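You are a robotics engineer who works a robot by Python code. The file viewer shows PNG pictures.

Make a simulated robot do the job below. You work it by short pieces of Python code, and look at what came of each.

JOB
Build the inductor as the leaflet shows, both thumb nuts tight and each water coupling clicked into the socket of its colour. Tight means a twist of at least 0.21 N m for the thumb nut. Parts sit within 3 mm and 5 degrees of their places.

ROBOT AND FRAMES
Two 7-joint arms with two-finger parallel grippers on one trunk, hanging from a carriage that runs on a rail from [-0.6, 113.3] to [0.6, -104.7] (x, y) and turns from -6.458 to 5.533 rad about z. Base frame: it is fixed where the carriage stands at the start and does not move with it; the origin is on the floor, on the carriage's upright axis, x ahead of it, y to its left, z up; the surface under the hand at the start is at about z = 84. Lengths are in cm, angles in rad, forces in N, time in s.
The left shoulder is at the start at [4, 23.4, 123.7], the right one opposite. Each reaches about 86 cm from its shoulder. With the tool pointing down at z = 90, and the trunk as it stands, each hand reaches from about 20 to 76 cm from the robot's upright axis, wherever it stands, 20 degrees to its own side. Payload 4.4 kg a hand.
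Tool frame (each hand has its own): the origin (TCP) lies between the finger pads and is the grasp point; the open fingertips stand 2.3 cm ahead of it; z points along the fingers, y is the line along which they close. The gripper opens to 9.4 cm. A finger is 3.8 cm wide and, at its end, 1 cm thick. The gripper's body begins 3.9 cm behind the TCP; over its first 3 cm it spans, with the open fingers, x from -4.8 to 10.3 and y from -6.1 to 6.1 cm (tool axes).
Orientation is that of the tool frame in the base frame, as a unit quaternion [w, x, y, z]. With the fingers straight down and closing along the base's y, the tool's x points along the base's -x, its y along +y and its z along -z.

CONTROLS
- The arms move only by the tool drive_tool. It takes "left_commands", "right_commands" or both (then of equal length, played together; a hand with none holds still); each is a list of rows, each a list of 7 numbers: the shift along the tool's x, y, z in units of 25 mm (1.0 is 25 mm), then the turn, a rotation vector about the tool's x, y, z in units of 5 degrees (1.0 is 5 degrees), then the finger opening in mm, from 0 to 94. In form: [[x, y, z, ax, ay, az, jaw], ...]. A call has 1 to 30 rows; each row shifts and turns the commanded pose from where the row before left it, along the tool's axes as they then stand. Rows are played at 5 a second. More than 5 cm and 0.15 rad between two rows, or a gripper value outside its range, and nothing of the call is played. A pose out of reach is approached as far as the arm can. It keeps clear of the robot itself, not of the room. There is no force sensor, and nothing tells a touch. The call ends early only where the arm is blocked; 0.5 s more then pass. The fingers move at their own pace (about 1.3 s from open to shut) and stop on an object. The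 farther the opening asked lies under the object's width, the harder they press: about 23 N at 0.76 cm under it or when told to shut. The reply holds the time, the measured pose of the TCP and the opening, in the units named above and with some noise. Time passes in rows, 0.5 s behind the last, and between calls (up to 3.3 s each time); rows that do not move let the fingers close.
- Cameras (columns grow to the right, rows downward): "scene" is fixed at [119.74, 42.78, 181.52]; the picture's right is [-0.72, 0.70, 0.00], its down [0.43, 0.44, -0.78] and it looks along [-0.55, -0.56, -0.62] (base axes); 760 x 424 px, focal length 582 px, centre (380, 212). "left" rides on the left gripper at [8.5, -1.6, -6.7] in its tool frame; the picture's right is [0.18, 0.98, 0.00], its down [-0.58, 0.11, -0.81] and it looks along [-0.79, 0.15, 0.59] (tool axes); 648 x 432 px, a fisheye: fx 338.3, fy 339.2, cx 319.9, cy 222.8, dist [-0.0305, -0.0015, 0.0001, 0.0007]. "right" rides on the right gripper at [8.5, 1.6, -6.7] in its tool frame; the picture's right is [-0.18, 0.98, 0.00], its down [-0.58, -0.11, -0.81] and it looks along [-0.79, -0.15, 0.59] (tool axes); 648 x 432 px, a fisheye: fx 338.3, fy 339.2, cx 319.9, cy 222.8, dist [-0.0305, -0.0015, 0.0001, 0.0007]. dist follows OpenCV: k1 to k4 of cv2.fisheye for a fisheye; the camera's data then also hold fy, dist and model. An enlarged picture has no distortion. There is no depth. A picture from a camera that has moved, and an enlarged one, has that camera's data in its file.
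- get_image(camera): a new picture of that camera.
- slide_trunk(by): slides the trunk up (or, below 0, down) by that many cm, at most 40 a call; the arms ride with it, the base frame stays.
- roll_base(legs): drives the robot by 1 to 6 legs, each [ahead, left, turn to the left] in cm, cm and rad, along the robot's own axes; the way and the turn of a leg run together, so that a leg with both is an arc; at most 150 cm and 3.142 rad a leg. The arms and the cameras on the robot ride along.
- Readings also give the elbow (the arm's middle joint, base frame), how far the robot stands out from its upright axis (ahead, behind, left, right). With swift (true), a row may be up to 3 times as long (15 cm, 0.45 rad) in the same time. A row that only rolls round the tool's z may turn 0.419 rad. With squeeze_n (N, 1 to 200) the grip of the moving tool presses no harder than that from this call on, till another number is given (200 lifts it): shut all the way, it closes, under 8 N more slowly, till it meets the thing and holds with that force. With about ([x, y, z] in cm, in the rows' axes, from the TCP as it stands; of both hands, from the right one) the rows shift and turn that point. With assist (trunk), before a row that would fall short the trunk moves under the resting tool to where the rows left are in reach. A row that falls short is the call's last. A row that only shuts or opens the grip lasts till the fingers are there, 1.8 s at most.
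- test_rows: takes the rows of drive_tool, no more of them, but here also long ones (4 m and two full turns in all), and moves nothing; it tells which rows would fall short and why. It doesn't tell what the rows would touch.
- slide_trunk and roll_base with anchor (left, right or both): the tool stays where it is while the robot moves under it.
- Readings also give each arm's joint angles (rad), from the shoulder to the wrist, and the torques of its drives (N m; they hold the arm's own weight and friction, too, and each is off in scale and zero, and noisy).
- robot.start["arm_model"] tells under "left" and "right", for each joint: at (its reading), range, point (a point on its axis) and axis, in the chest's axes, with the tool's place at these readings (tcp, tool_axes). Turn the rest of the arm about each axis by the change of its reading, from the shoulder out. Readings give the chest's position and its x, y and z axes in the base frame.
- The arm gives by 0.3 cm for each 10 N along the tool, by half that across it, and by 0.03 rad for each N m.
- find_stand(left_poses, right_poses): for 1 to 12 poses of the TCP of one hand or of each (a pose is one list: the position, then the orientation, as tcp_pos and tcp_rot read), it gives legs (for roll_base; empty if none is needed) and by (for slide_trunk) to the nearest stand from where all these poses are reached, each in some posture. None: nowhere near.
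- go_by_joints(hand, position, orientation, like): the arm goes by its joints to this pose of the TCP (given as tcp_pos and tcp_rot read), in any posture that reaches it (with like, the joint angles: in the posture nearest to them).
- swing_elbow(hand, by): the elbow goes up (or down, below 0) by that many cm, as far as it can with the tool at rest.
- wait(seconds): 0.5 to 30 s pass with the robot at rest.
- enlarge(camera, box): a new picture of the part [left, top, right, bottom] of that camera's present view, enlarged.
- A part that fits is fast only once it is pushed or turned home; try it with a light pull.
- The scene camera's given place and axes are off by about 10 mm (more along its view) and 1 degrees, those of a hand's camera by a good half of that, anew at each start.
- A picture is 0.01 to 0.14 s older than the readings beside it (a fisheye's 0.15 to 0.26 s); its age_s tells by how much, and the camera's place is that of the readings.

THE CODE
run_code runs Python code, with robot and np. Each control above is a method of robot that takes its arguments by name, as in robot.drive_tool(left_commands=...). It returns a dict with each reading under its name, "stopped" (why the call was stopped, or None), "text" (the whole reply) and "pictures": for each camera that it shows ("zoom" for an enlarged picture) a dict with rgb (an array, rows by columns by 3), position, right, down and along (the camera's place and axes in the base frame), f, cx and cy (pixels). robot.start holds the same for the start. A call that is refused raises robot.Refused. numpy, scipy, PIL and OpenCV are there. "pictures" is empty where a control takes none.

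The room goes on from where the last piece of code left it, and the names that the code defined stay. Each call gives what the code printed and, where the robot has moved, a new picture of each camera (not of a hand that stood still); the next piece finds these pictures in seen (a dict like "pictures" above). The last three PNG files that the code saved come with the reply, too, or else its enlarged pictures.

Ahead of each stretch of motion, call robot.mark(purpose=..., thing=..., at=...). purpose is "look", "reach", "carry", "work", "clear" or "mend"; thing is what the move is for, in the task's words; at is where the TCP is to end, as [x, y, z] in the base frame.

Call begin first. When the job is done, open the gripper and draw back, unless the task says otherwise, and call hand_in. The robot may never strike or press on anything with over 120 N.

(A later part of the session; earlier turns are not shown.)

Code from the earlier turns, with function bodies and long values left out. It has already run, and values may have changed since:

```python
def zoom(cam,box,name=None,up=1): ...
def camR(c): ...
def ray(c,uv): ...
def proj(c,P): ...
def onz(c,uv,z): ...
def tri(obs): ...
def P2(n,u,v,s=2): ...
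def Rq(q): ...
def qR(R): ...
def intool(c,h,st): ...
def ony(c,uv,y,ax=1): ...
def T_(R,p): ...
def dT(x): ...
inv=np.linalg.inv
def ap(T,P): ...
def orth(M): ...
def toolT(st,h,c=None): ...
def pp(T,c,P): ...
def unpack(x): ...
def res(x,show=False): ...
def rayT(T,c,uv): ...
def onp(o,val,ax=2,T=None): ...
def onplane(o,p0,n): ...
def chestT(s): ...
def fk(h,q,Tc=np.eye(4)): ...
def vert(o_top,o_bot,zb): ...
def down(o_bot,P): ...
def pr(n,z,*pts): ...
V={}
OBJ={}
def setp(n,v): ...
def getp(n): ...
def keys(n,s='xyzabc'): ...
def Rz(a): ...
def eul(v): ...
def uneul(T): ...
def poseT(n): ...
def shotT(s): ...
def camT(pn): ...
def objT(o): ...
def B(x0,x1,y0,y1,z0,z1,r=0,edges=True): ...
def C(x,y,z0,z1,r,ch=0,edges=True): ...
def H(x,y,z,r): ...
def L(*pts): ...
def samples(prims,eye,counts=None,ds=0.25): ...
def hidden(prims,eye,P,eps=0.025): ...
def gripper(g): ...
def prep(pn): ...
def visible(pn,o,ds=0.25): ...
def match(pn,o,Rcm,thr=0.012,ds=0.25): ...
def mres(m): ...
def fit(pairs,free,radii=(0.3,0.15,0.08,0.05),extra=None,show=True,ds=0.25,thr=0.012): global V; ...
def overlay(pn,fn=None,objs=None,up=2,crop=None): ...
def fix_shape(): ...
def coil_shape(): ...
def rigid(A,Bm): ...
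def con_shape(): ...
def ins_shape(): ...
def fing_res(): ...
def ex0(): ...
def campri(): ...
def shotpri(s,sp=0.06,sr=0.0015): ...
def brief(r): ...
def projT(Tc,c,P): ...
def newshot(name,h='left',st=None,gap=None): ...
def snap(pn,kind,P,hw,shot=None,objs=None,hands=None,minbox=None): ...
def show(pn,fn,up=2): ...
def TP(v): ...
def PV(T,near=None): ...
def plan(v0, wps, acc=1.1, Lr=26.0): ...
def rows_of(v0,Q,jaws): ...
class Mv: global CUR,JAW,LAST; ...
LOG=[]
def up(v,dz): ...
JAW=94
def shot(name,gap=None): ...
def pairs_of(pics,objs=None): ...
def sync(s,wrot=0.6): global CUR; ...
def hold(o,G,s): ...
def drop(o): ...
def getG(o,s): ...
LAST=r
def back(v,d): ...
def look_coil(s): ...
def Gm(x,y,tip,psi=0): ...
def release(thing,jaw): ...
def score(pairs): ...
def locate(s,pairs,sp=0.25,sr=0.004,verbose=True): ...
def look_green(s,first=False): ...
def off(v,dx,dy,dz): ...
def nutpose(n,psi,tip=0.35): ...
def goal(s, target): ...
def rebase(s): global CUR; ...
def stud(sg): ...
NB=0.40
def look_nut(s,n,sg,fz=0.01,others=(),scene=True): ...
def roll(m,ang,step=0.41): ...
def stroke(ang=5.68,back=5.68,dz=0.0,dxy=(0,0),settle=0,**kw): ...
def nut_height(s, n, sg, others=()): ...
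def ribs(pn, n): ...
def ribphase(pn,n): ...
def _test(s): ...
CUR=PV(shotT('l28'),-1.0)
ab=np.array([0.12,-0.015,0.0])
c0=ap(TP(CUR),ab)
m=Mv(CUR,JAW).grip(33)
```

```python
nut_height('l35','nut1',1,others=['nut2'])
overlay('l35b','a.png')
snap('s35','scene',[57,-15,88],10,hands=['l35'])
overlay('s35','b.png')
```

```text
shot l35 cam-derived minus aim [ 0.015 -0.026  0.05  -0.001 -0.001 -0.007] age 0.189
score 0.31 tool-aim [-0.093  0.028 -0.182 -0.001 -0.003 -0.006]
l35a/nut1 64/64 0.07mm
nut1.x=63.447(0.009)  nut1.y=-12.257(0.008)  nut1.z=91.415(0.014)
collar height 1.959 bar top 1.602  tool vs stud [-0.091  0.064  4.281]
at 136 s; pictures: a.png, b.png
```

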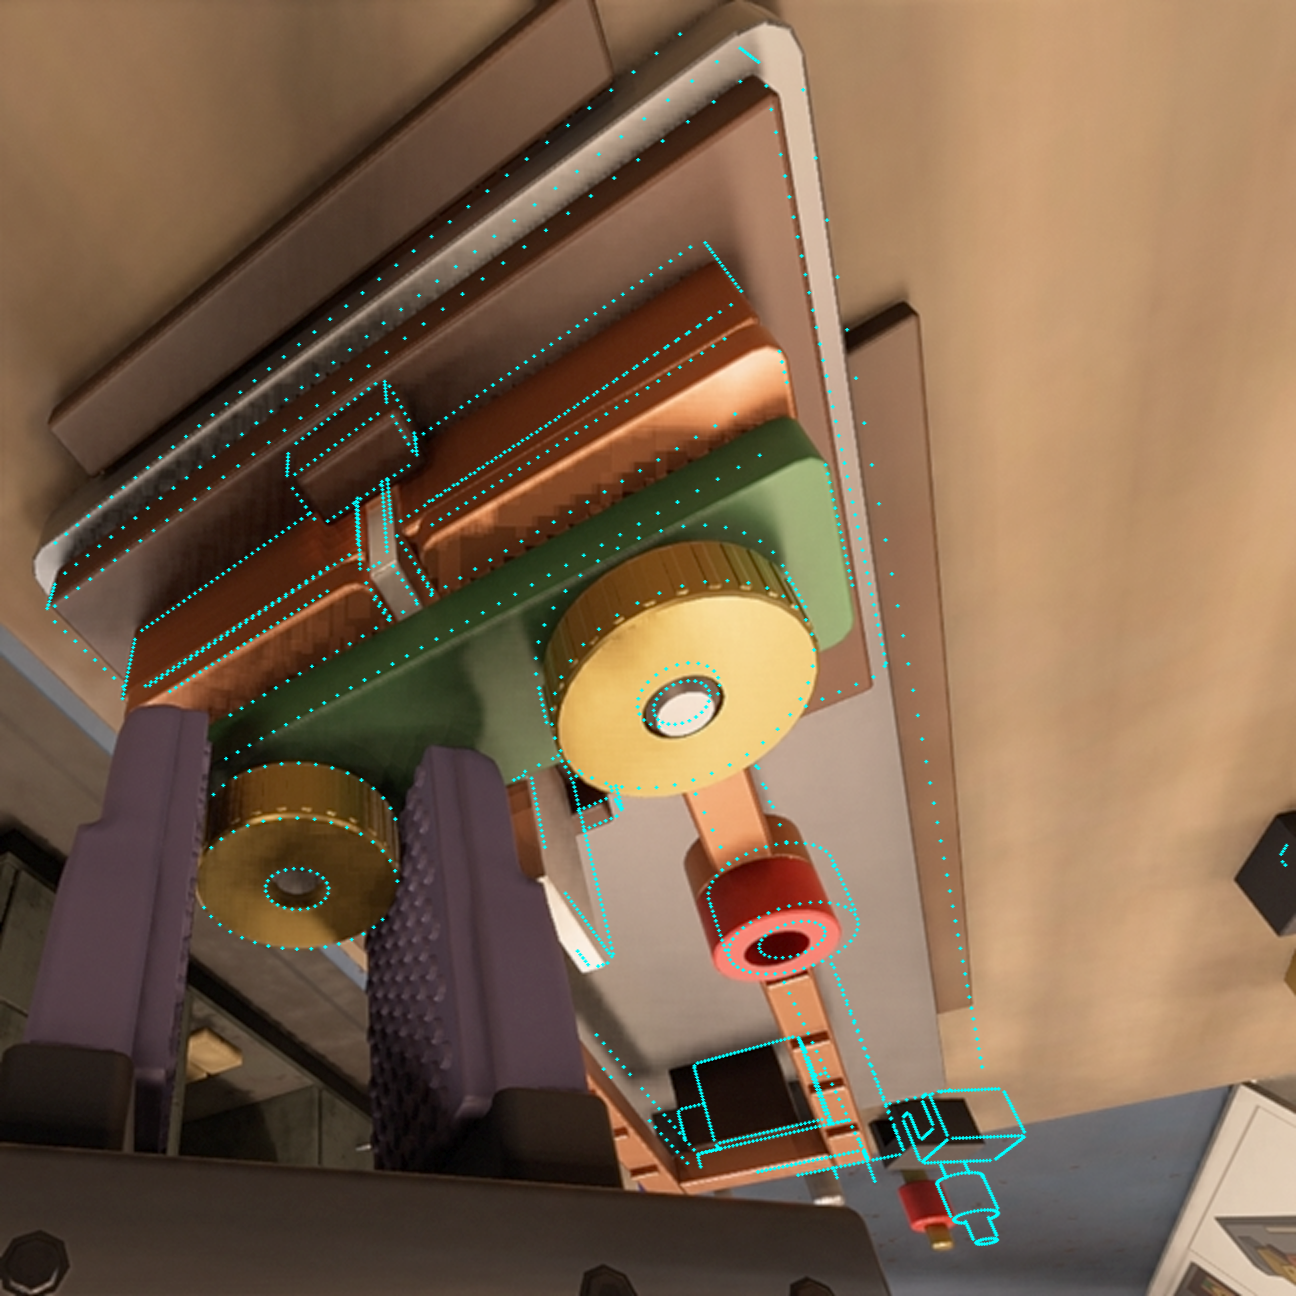

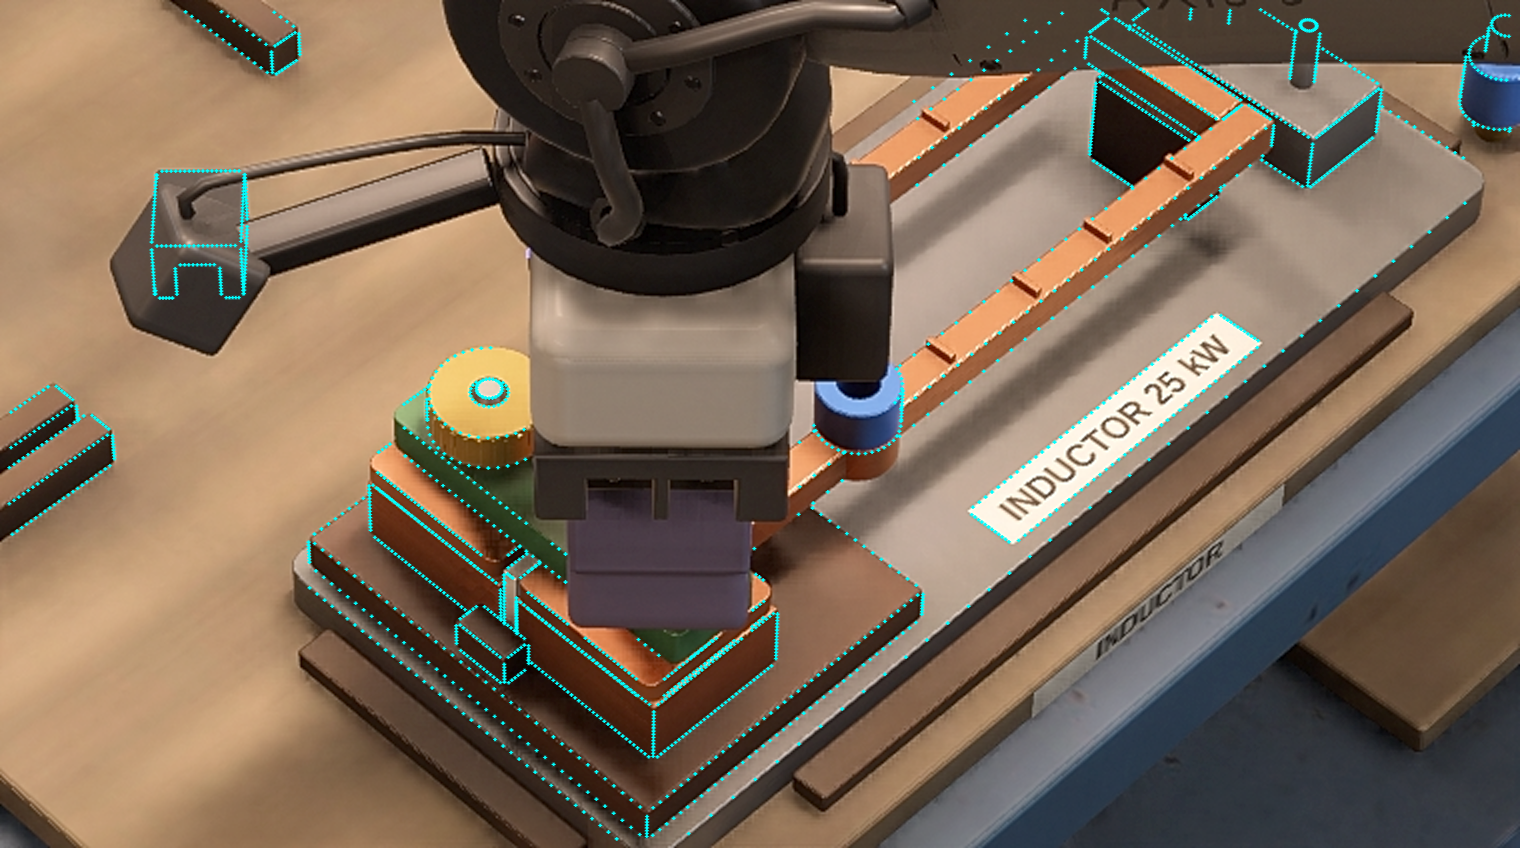

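```python
def locate_roll(s,pairs,rolls=(0,0.02,0.04,0.06,-0.02,-0.04)):
    best=(-1,None)
    for a in rolls:
        setp('T'+s,np.r_[0,0,0,0,0,a]);pr=shotpri(s,0.25,0.004);pr['T'+s+'.c']=0.03
        fit(pairs,pr,(0.25,0.15,0.1,0.05),show=False,ds=0.4);sc=score(pairs)
        if sc>best[0]: best=(sc,getp('T'+s))
    setp('T'+s,best[1]);print('score %.2f'%best[0],'tool-aim',PV(shotT(s),CUR[5])-CUR)
def nut_height(s,n,sg,others=()):
    if 'frame' in OBJ[n]: drop(n)
    c=stud(sg);setp(n,[c[0],c[1],V[n+'.z'],0,0,0]);shot(s)
    snap(s+'a','left',[c[0],c[1],V[n+'.z']+0.4],2.8,s);snap(s+'b','left',[62,-15,90],7.5,s)
    locate_roll(s,pairs_of([s+'b'],['fix','ins','coil','green']+list(others))+pairs_of([s+'a'],['fix','green']))
    fit([(s+'a',n)],{n+'.x':0.01,n+'.y':0.01,n+'.z':0.4},(0.35,0.2,0.08,0.04))
    print('collar height %.3f'%(V[n+'.z']-NB-V['fix.z']),'bar top %.3f'%(V['green.z']+V['gz']-V['fix.z']),' tool vs stud',ap(inv(objT('fix')),shotT(s)[:3,3])-[0,sg*V['sy'],0])
nut_height('l35','nut1',1,others=['nut2'])
overlay('l35b','a.png')
```

```text
shot l35 cam-derived minus aim [ 0.015 -0.026  0.05  -0.001 -0.001 -0.007] age 0.189
score 0.80 tool-aim [-0.065  0.02  -0.127  0.001 -0.004  0.034]
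l35a/nut1 63/63 0.06mm
nut1.x=63.449(0.009)  nut1.y=-12.254(0.008)  nut1.z=91.448(0.014)
collar height 1.992 bar top 1.602  tool vs stud [-0.064  0.056  4.336]
at 136 s; pictures: a.png
```

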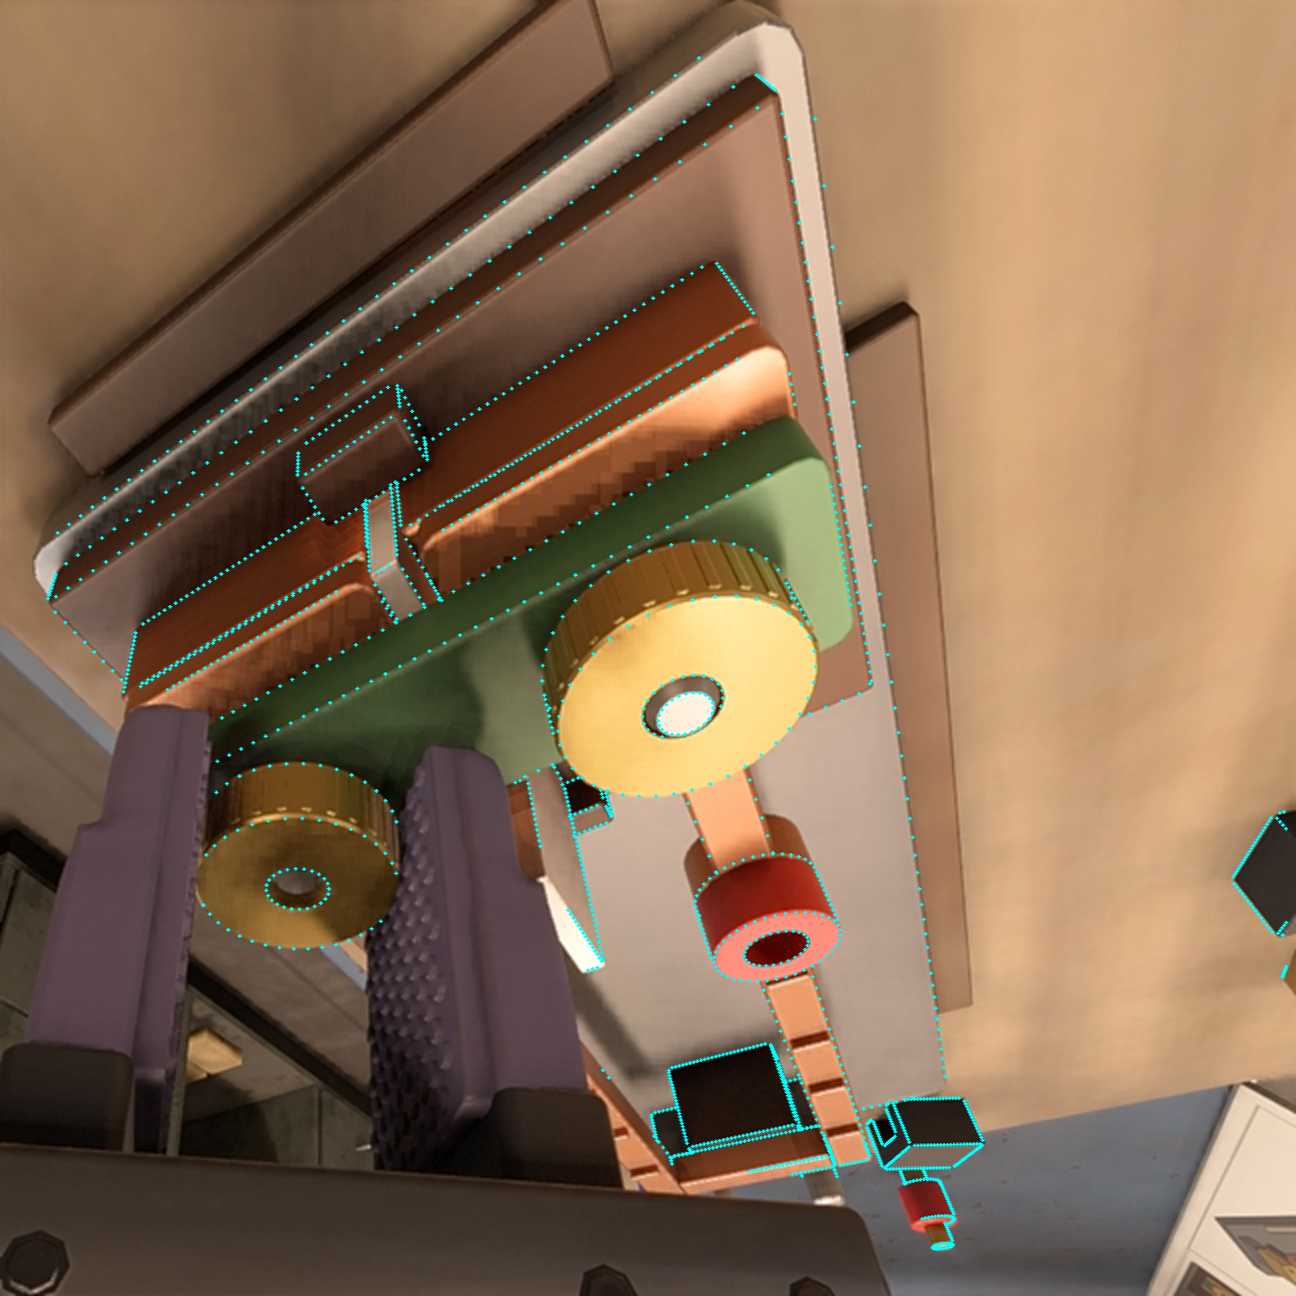

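```python
robot.mark(purpose='work',thing='thumb nut',at=[63.45,-12.22,93.43])
stroke(5.66,5.66,dz=-0.05)
r=stroke(5.66,5.66,dz=-0.04,settle=2)
nut_height('l36','nut1',1,others=['nut2'])
print(ribphase('l36a','nut1'))
overlay('l36a','a.png')
```

```text
t 140.4 rows 18 stopped None | aim [ 63.449 -12.22   93.468   0.      0.      1.74 ] read-aim [-0.019 -0.01   0.142  0.     0.    -0.001] gap 2.65
   q [0.218, 1.347, -0.571, 1.796, 1.271, -1.29, 2.824] tau [10.16, 23.22, 12.32, 2.82, 0.29, -0.23, -0.06] elbow [46.15, 13.81, 119.55] chest z 128.7
t 143.8 rows 15 stopped None | aim [ 63.449 -12.22   93.468   0.      0.     -3.92 ] read-aim [ 0.081  0.05   0.012 -0.001  0.002 -0.004] gap 2.65
   q [0.389, 1.388, -0.789, 1.794, 1.302, -1.23, -2.82] tau [12.43, 24.48, 14.55, 3.16, 0.27, -0.07, 0.0] elbow [47.27, 13.54, 121.21] chest z 128.7
t 148.8 rows 18 stopped None | aim [ 63.449 -12.22   93.428   0.      0.      1.74 ] read-aim [ 0.031  0.     0.102  0.003 -0.     0.002] gap 2.65
   q [0.236, 1.358, -0.593, 1.799, 1.281, -1.285, 2.827] tau [9.83, 22.86, 12.5, 3.5, 0.38, -0.3, -0.01] elbow [46.44, 14.04, 119.76] chest z 128.52
t 152.5 rows 17 stopped None | aim [ 63.449 -12.22   93.428   0.      0.     -3.92 ] read-aim [-0.049  0.05  -0.048 -0.002 -0.001 -0.006] gap 2.65
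   q [0.394, 1.395, -0.798, 1.801, 1.307, -1.229, -2.819] tau [11.14, 21.78, 14.24, 2.3, 0.25, -0.22, 0.09] elbow [46.89, 13.43, 121.13] chest z 128.52
shot l36 cam-derived minus aim [-0.044  0.048  0.057 -0.002  0.001 -0.005] age 0.192
score 0.79 tool-aim [-0.081  0.041 -0.162  0.    -0.002 -0.005]
l36a/nut1 62/62 0.06mm
nut1.x=63.450(0.009)  nut1.y=-12.254(0.009)  nut1.z=91.219(0.014)
collar height 1.763 bar top 1.602  tool vs stud [-0.079  0.077  4.211]
(28, np.float64(413.7845289150492), np.float64(-0.09730916240377953))
at 152 s; pictures: scene, a.png
```

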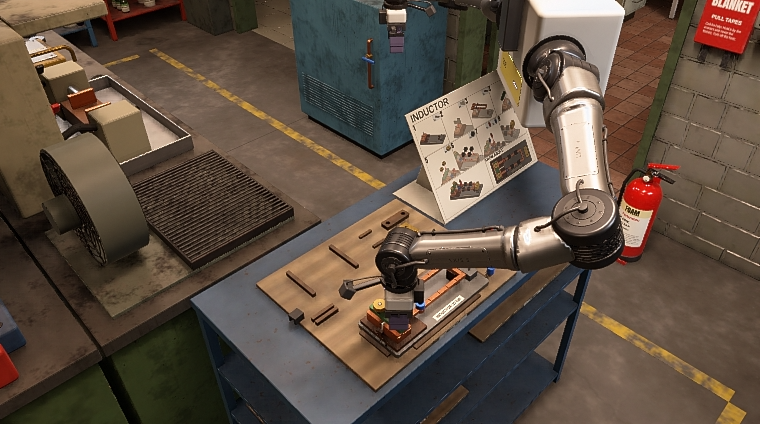

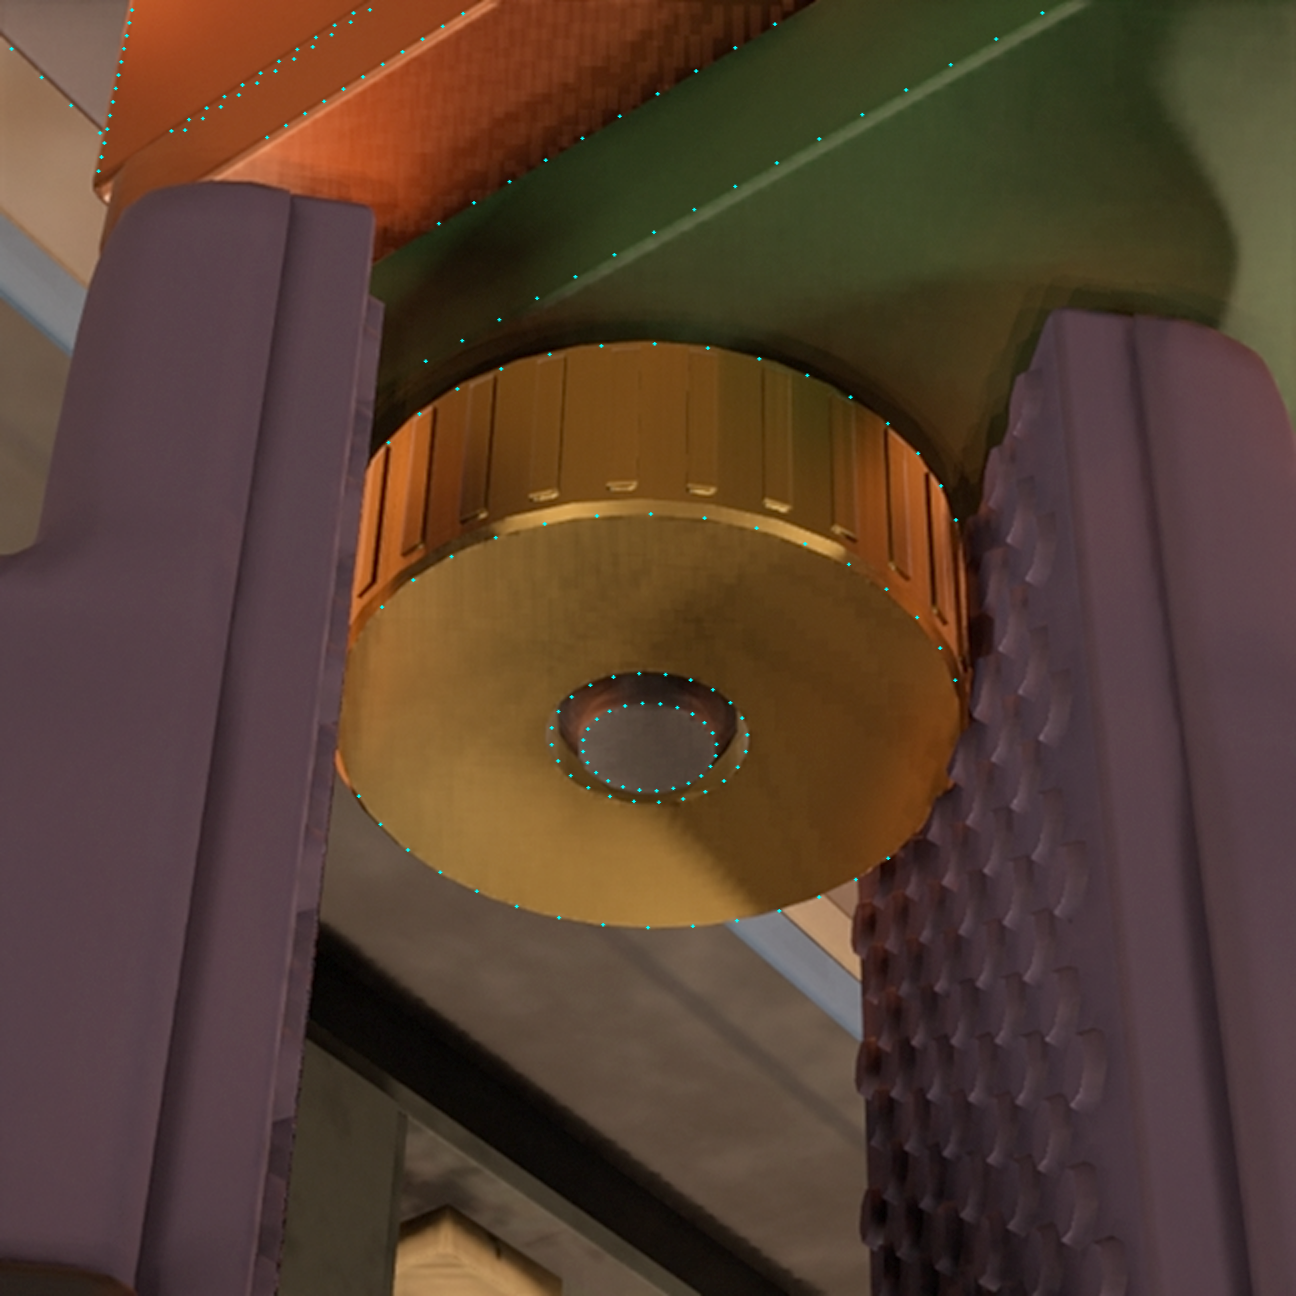

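```python
robot.mark(purpose='work',thing='thumb nut',at=[63.45,-12.22,93.43])
r=stroke(4.3,5.66,settle=2)
nut_height('l37','nut1',1,others=['nut2'])
print(ribphase('l37a','nut1'))
overlay('l37a','a.png')
print([ (round(c[5],2),r_['left_joint torques'][6]) for c,r_ in LOG[-32:]])
```

```text
t 157.6 rows 17 stopped None | aim [ 63.449 -12.22   93.428   0.      0.      1.74 ] read-aim [ 0.081 -0.09   0.082  0.003 -0.    -0.001] gap 2.67
   q [0.234, 1.349, -0.59, 1.794, 1.274, -1.29, 2.822] tau [10.44, 23.07, 12.34, 3.46, 0.54, -0.44, -0.03] elbow [46.39, 13.61, 119.64] chest z 128.71
t 160.5 rows 14 stopped None | aim [ 63.449 -12.22   93.428   0.      0.     -2.56 ] read-aim [ 0.031 -0.12   0.132 -0.002 -0.001 -0.006] gap 2.68
   q [0.365, 1.382, -0.756, 1.796, 1.3, -1.248, -1.463] tau [9.39, 21.54, 10.91, 2.32, 0.2, -0.8, 0.01] elbow [47.02, 13.57, 120.99] chest z 128.71
shot l37 cam-derived minus aim [ 0.027 -0.128  0.158 -0.003  0.001 -0.006] age 0.201
score 0.84 tool-aim [-0.018 -0.081 -0.014 -0.005 -0.005 -0.001]
l37a/nut1 58/58 0.05mm
nut1.x=63.449(0.009)  nut1.y=-12.257(0.009)  nut1.z=91.155(0.015)
collar height 1.700 bar top 1.602  tool vs stud [-0.017 -0.045  4.358]
(28, np.float64(508.16184272525675), np.float64(0.07993547327797364))
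[(np.float64(-4.0), -0.04), (np.float64(1.68), -0.03), (np.float64(-4.0), -0.08), (np.float64(1.68), -0.01), (np.float64(-4.0), 0.01), (np.float64(1.68), 0.07), (np.float64(-4.0), -0.12), (np.float64(1.68), 0.12), (np.float64(-4.0), -0.19), (np.float64(-0.4), 0.08), (np.float64(-1.2), -0.41), (np.float64(-2.0), -0.18), (np.float64(-2.8), -0.33), (np.float64(-2.8), -0.3), (np.float64(-3.19), -0.07), (np.float64(-3.19), -0.11), (np.float64(-3.19), -0.08), (np.float64(-0.8), -0.1), (np.float64(-0.8), -0.08), (np.float64(-0.8), -0.08), (np.float64(1.7), 0.0), (np.float64(1.7), -0.03), (np.float64(1.7), -0.08), (np.float64(-3.92), -0.12), (np.float64(1.74), -0.04), (np.float64(-3.92), -0.13), (np.float64(1.74), -0.06), (np.float64(-3.92), 0.0), (np.float64(1.74), -0.01), (np.float64(-3.92), 0.09), (np.float64(1.74), -0.03), (np.float64(-2.56), 0.01)]
at 161 s; pictures: scene, left, a.png
```

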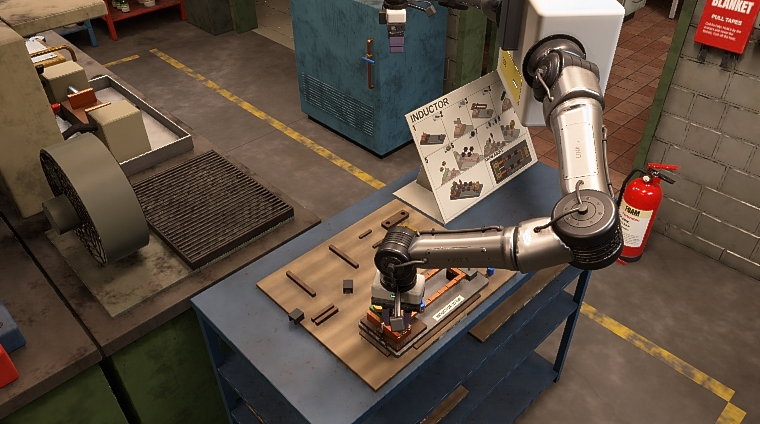

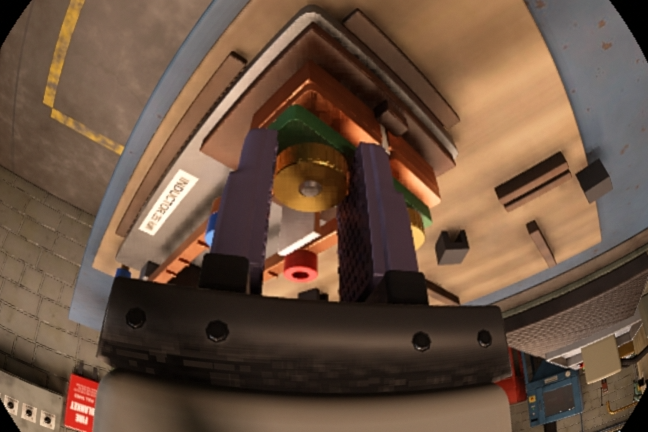

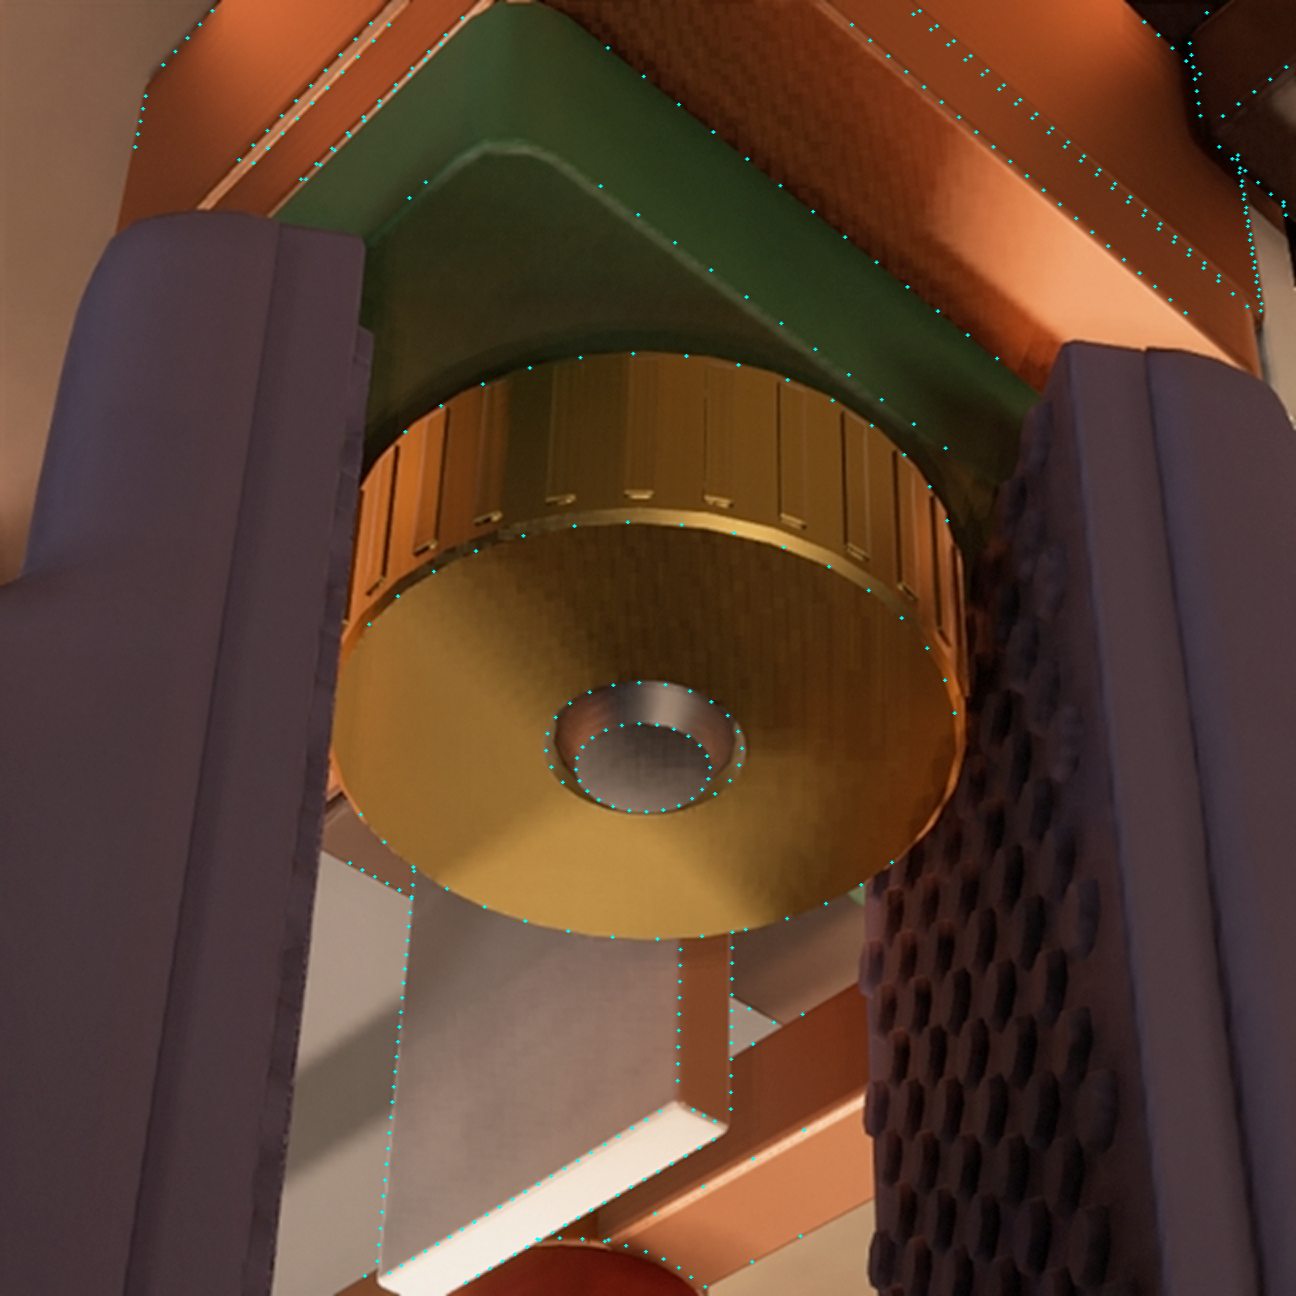

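```python
r=roll(Mv(CUR,JAW),-0.70).grip(0,2).run()
nut_height('l38','nut1',1,others=['nut2'])
print(ribphase('l38a','nut1'), 'period',2*np.pi/28)
overlay('l38a','a.png')
```

```text
t 161.6 rows 5 stopped None | aim [ 63.449 -12.22   93.428   0.      0.     -3.26 ] read-aim [-0.099 -0.03   0.202 -0.002 -0.     0.006] gap 2.67
   q [0.379, 1.389, -0.778, 1.799, 1.302, -1.236, -2.147] tau [9.45, 22.85, 12.84, 2.06, -0.1, -0.22, -0.44] elbow [46.96, 13.39, 121.25] chest z 128.71
shot l38 cam-derived minus aim [-0.034  0.029  0.287 -0.001  0.003  0.008] age 0.205
score 0.88 tool-aim [-0.106 -0.031 -0.052 -0.001 -0.002  0.012]
l38a/nut1 57/57 0.06mm
nut1.x=63.448(0.010)  nut1.y=-12.255(0.008)  nut1.z=91.155(0.015)
collar height 1.700 bar top 1.602  tool vs stud [-0.104  0.005  4.321]
(28, np.float64(511.32168100399497), np.float64(0.0787338828036448)) period 0.2243994752564138
at 162 s; pictures: scene, left, a.png
```

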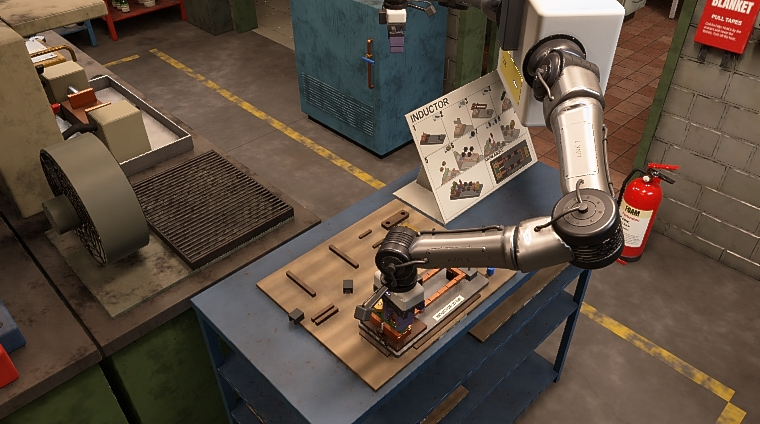

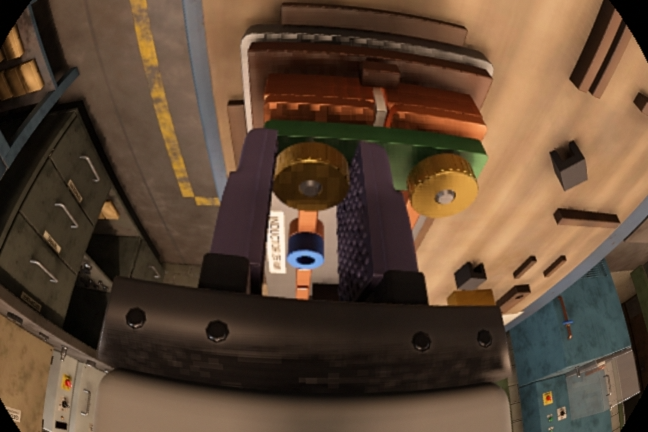

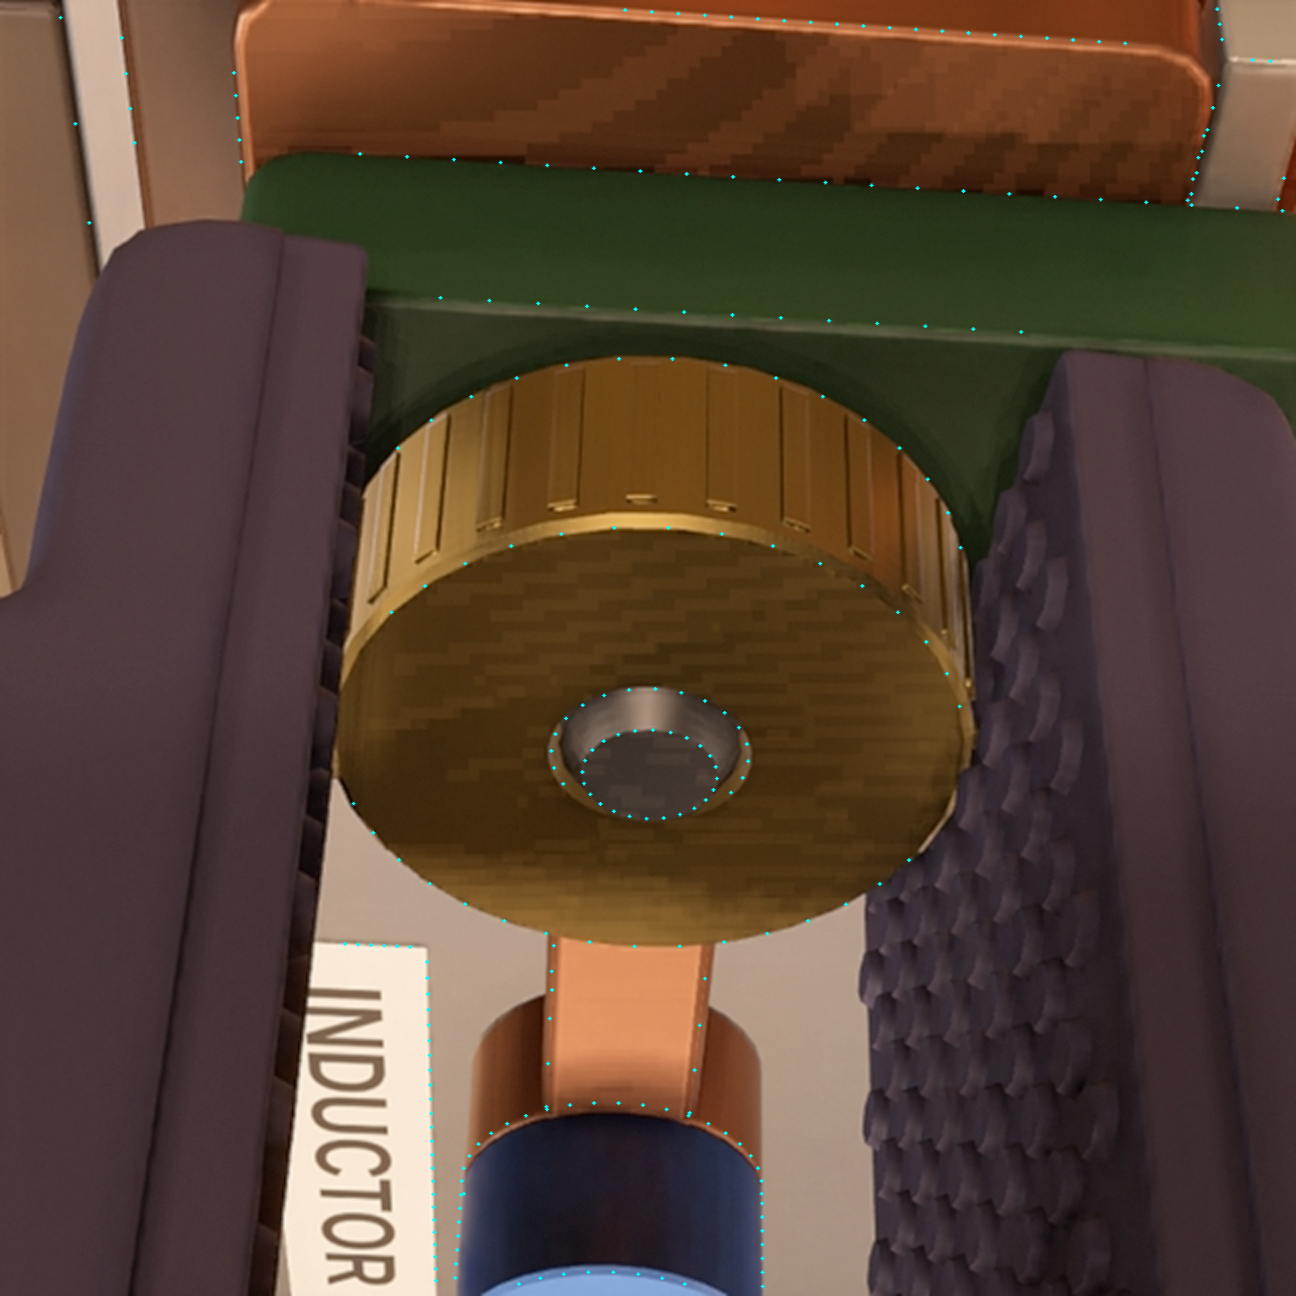

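```python
r=roll(Mv(CUR,JAW),-0.55).grip(0,2).run()
nut_height('l39','nut1',1,others=['nut2'])
print(ribphase('l39a','nut1'), 'period',2*np.pi/28)
overlay('l39b','a.png')
snap('s39','scene',[62,-26,87],12,hands=['l39'])
overlay('s39','b.png')
```

```text
t 162.7 rows 5 stopped None | aim [ 63.449 -12.22   93.428   0.      0.     -3.81 ] read-aim [ 0.001 -0.07   0.102 -0.002 -0.001  0.   ] gap 2.67
   q [0.393, 1.393, -0.796, 1.799, 1.304, -1.23, -2.704] tau [10.58, 22.35, 13.06, 2.5, -0.22, -0.21, -0.41] elbow [46.85, 13.46, 121.54] chest z 128.71
shot l39 cam-derived minus aim [-0.072  0.042  0.229 -0.002 -0.001 -0.002] age 0.175
score 0.82 tool-aim [-0.105  0.037 -0.059 -0.001 -0.003  0.001]
l39a/nut1 57/57 0.06mm
nut1.x=63.448(0.009)  nut1.y=-12.255(0.008)  nut1.z=91.157(0.015)
collar height 1.702 bar top 1.602  tool vs stud [-0.104  0.073  4.314]
(28, np.float64(354.06376165811264), np.float64(0.07027211631049479)) period 0.2243994752564138
at 163 s; pictures: scene, left, a.png, b.png
```

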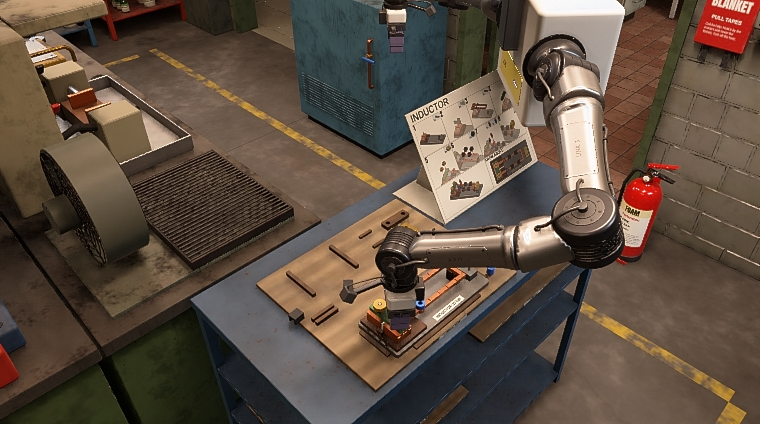

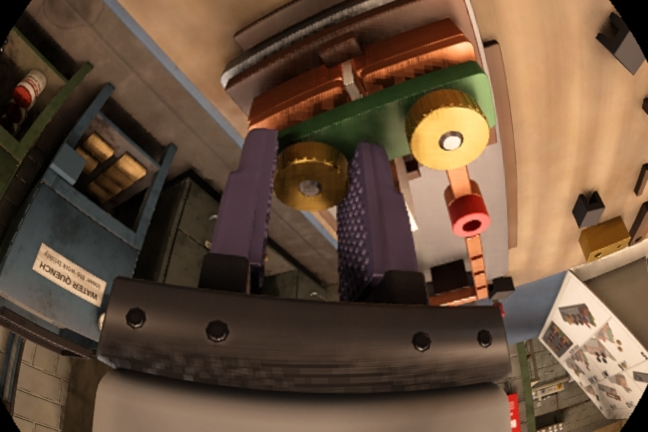

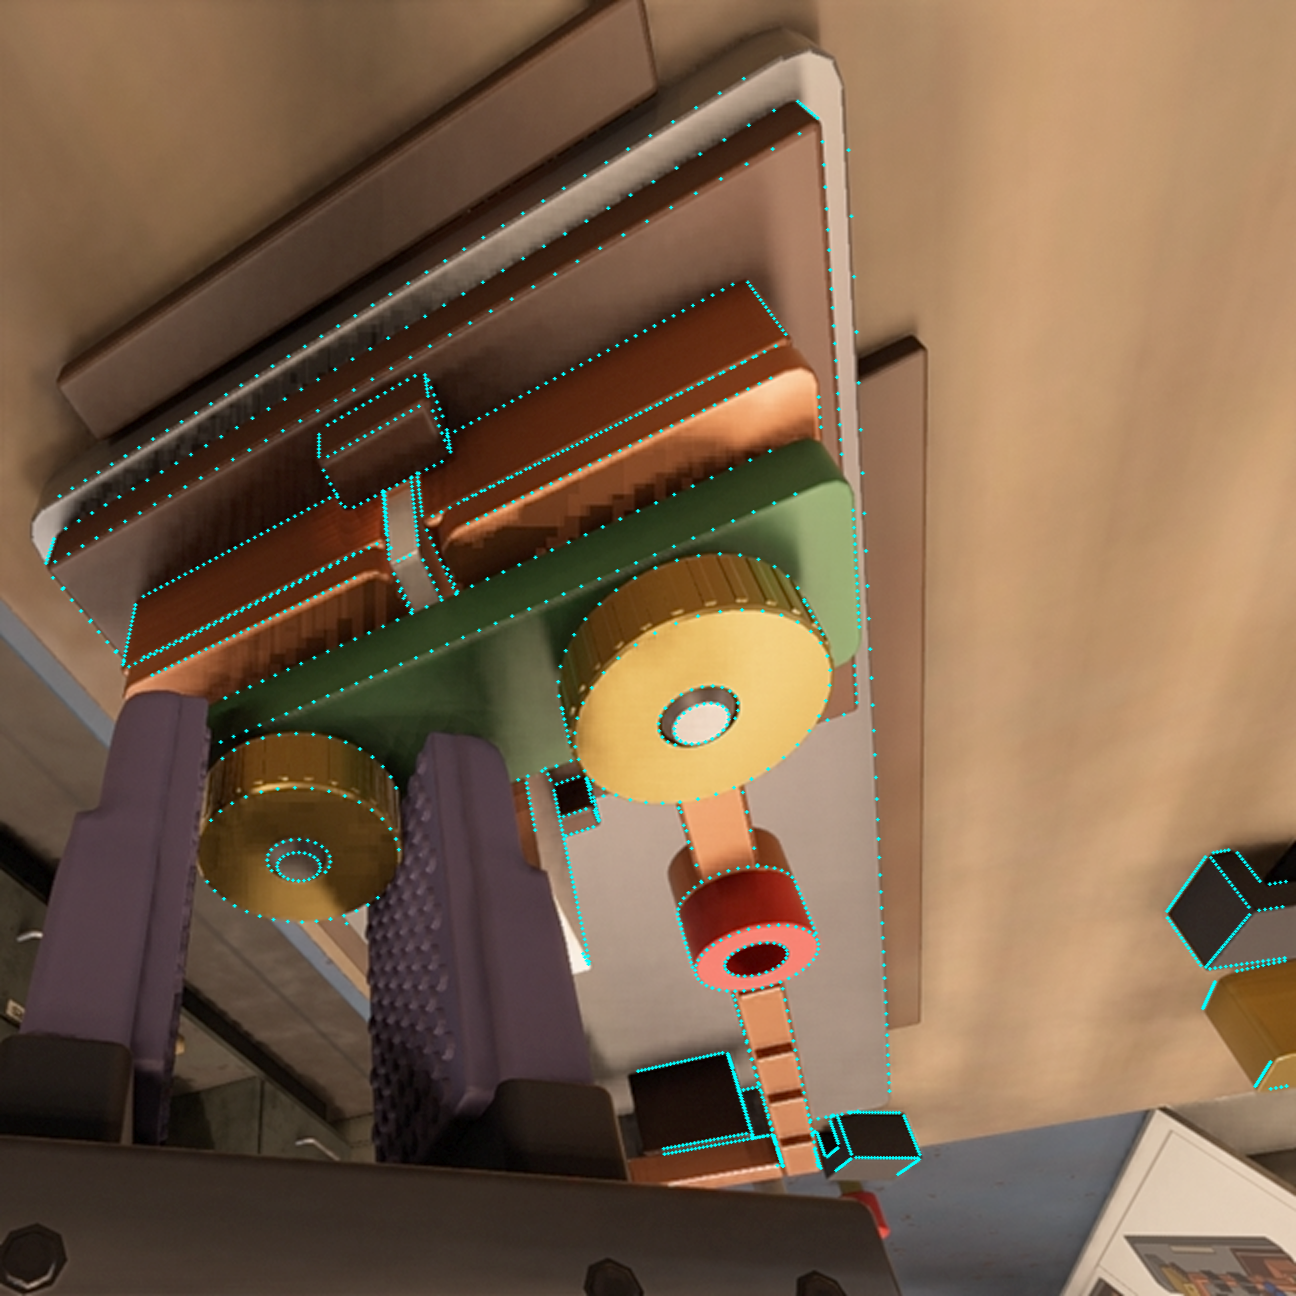

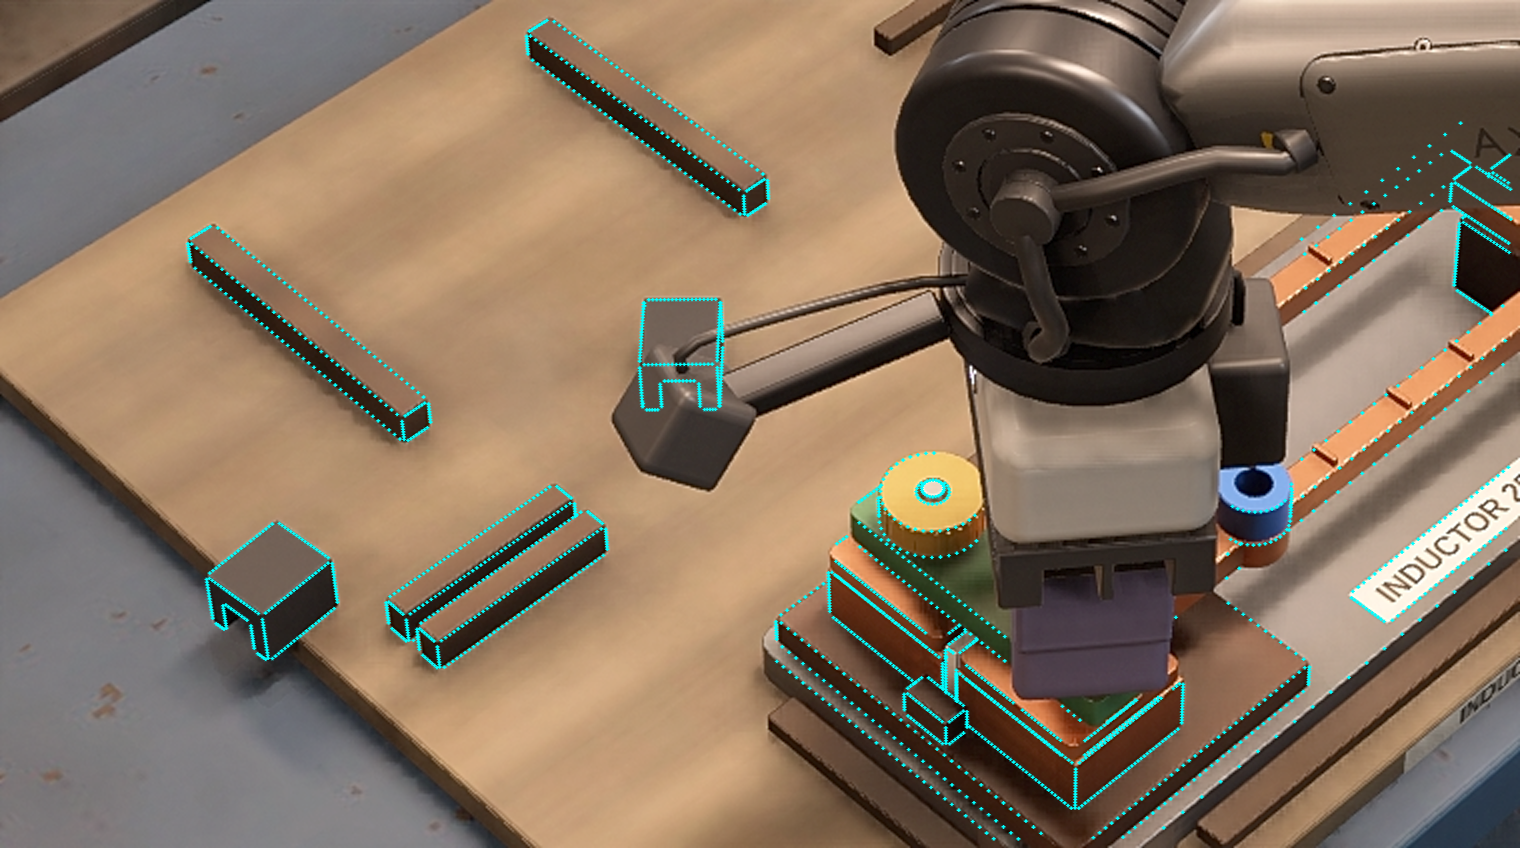

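```python
for o in ['c1','c2','c3','c4','blue','red','brass','rack','rail','rail2','holder','t1','t2','coil','fix']:
    print(o,getp(o))
print({k:round(v,3) for k,v in V.items() if '.' not in k})
print(OBJ['c1'].keys())
```

```text
c1 [ 44.868 -29.403  85.143   0.      0.     -0.167]
c2 [ 61.216 -30.317  85.155   0.      0.      0.808]
c3 [ 75.035 -31.393  85.135   0.      0.      0.103]
c4 [ 32.799 -20.141  85.165   0.      0.      1.071]
blue [ 34.631 -10.735  85.154   0.      0.      0.   ]
red [ 23.166 -19.824  83.951   0.      0.      0.   ]
brass [ 38.178 -32.95   85.145   0.      0.      3.167]
rack [ 70.11  -27.81   85.153   0.      0.      0.008]
rail [ 55.142 -38.94   85.195   0.      0.      0.006]
rail2 [ 68.14  -38.856  85.195   0.      0.      0.006]
holder [ 36.372 -40.082  85.155   0.      0.      0.007]
t1 [ 45.656 -41.519  85.155   0.      0.      0.007]
t2 [ 45.617 -36.511  85.155   0.      0.      0.007]
coil [ 63.484 -14.913  89.134   0.      0.001   0.002]
fix [ 63.463 -14.859  89.055   0.      0.      0.006]
{'cux': 1.966, 'cuy0': 0.254, 'cuy1': 4.577, 'zbr': -1.785, 'zpl': -2.736, 'sy': 2.604, 'sr': 0.391, 'sz': 3.148, 'bx0': -5.883, 'bx1': 3.082, 'by': 5.492, 'sn0': -5.683, 'sn1': -5.13, 'sf0': 2.098, 'sf1': 2.858, 'sty': 0.776, 'stz': -0.914, 'px0': -26.544, 'px1': 3.528, 'py': 6.014, 'zb': -3.9, 'su0': -21.213, 'su1': -19.866, 'suy': 1.558, 'pe0': -25.607, 'pe1': -22.893, 'pey': 2.967, 'pez': -1.018, 'pinx': -24.247, 'piny': 1.502, 'pr1': 0.487, 'pr2': 0.301, 'pinz': 0.994, 'lx0': -18.046, 'lx1': -9.004, 'ly0': 4.098, 'ly1': 5.521, 'tx': 2.0, 'ty0': 0.327, 'ty1': 4.596, 'tz': 0.555, 'thr': 0.453, 'lw': 0.461, 'lh': 0.934, 'l0': -1.587, 'l1': -21.004, 'skx': -6.701, 'skr': 1.004, 'skz0': 0.923, 'skz': 2.172, 'skh': 0.5, 'bor': 0.9, 'rg0': -9.48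, 'rg1': -12.47, 'rg2': -15.0, 'rg3': -18.0, 'gx': 1.296, 'gy': 4.596, 'gz': 0.936, 'ghr': 0.449, 'qx': 1.292, 'qy': 2.796, 'qz': 2.728, 'qh1': 0.501, 'qh2': 0.313, 'cx': 1.287, 'cy': 1.097, 'cz': 1.835, 'ci': 0.549, 'cd': 1.169, 'it': 0.199, 'il': 6.972, 'ih1': 2.255, 'ih2': 4.32, 'iw': 2.669, 'rkl': 2.982, 'rkw': 0.861, 'rkh': 1.075, 'rkg': 0.227, 'nr': 1.411, 'nh': 0.939, 'nhr': 0.428, 'kr': 0.888, 'kz0': 0.961, 'kz1': 2.638, 'kz2': 3.726, 'kr1': 0.434, 'kr0': 0.452, 'fw': 1.8, 'fy': 0.098, 'fz': 2.286, 'zboard': 85.155, 'hx': 4.053, 'hy': 1.308, 'hz': 1.122, 'hs': 2.755, 'hr': 0.583, 'tl': 1.967, 'tw': 0.393, 'th': 0.696, 'nch': 0.048}
dict_keys(['shape'])
at 163 s; pictures: none, as the robot has not moved
```

```python
release('thumb nut',33)
g=PV(objT('c3')@Gm(0.6,0,0.65,np.pi),-3.1);print(g)
robot.mark(purpose='reach',thing='concentrator',at=[float(x) for x in g[:3]])
Mv(CUR,JAW).go([(up(CUR,4.0),2.5,2.0),(up(g,7.5),4.3,3.5),(g,1.5)],jaw=33,jseg=1).grip(33,2).test().run()
s=shot('l40');c=objT('c3')[:3,3]
snap(s+'a','left',c+[0,0,1],3,s);snap(s+'b','left',c+[-5,0,0],9,s);snap('s40','scene',c+[0,0,2],5,hands=[s])
locate(s,pairs_of([s+'b'],['rack','rail2','c3','rail','c2'])+pairs_of([s+'a'],['c3','rack']))
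overlay(s+'b','a.png');overlay('s40','b.png')
```

```text
t 163.5 rows 1 stopped None | aim [ 63.449 -12.22   93.428   0.      0.     -3.81 ] read-aim [ 0.001 -0.07   0.102 -0.002 -0.001 -0.002] gap 3.27
   q [0.393, 1.393, -0.796, 1.799, 1.304, -1.23, -2.704] tau [11.06, 22.28, 12.93, 1.95, -0.02, -0.09, -0.08] elbow [46.85, 13.46, 121.54] chest z 128.71
[ 75.632 -31.331  88.085   0.      0.     -3.039]
18 rows: every row is in reach
t 167.3 rows 18 stopped None | aim [ 75.632 -31.331  88.085   0.      0.     -3.039] read-aim [-0.222 -0.199  0.175  0.     0.002 -0.005] gap 3.27
   q [0.864, 0.691, -0.838, 0.948, 1.012, -1.44, -2.218] tau [22.0, 12.27, 10.39, 4.97, 0.09, -0.05, 0.06] elbow [51.52, -9.75, 110.44] chest z 128.43
shot l40 cam-derived minus aim [-0.184 -0.259  0.266  0.001  0.002 -0.003] age 0.19
l40b/rack 34/34 0.11mm | l40b/rail2 40/41 0.16mm | l40b/c3 87/87 0.07mm | l40a/c3 87/87 0.05mm
Tl40.x=-0.247(0.024)  Tl40.y=0.213(0.008)  Tl40.z=-0.067(0.023)  Tl40.a=0.001(0.002)  Tl40.b=0.003(0.002)  Tl40.c=0.000(0.002)
score 0.90 tool-aim [-0.225 -0.236  0.066 -0.001  0.005 -0.003]
at 167 s; pictures: scene, left, a.png, b.png
```

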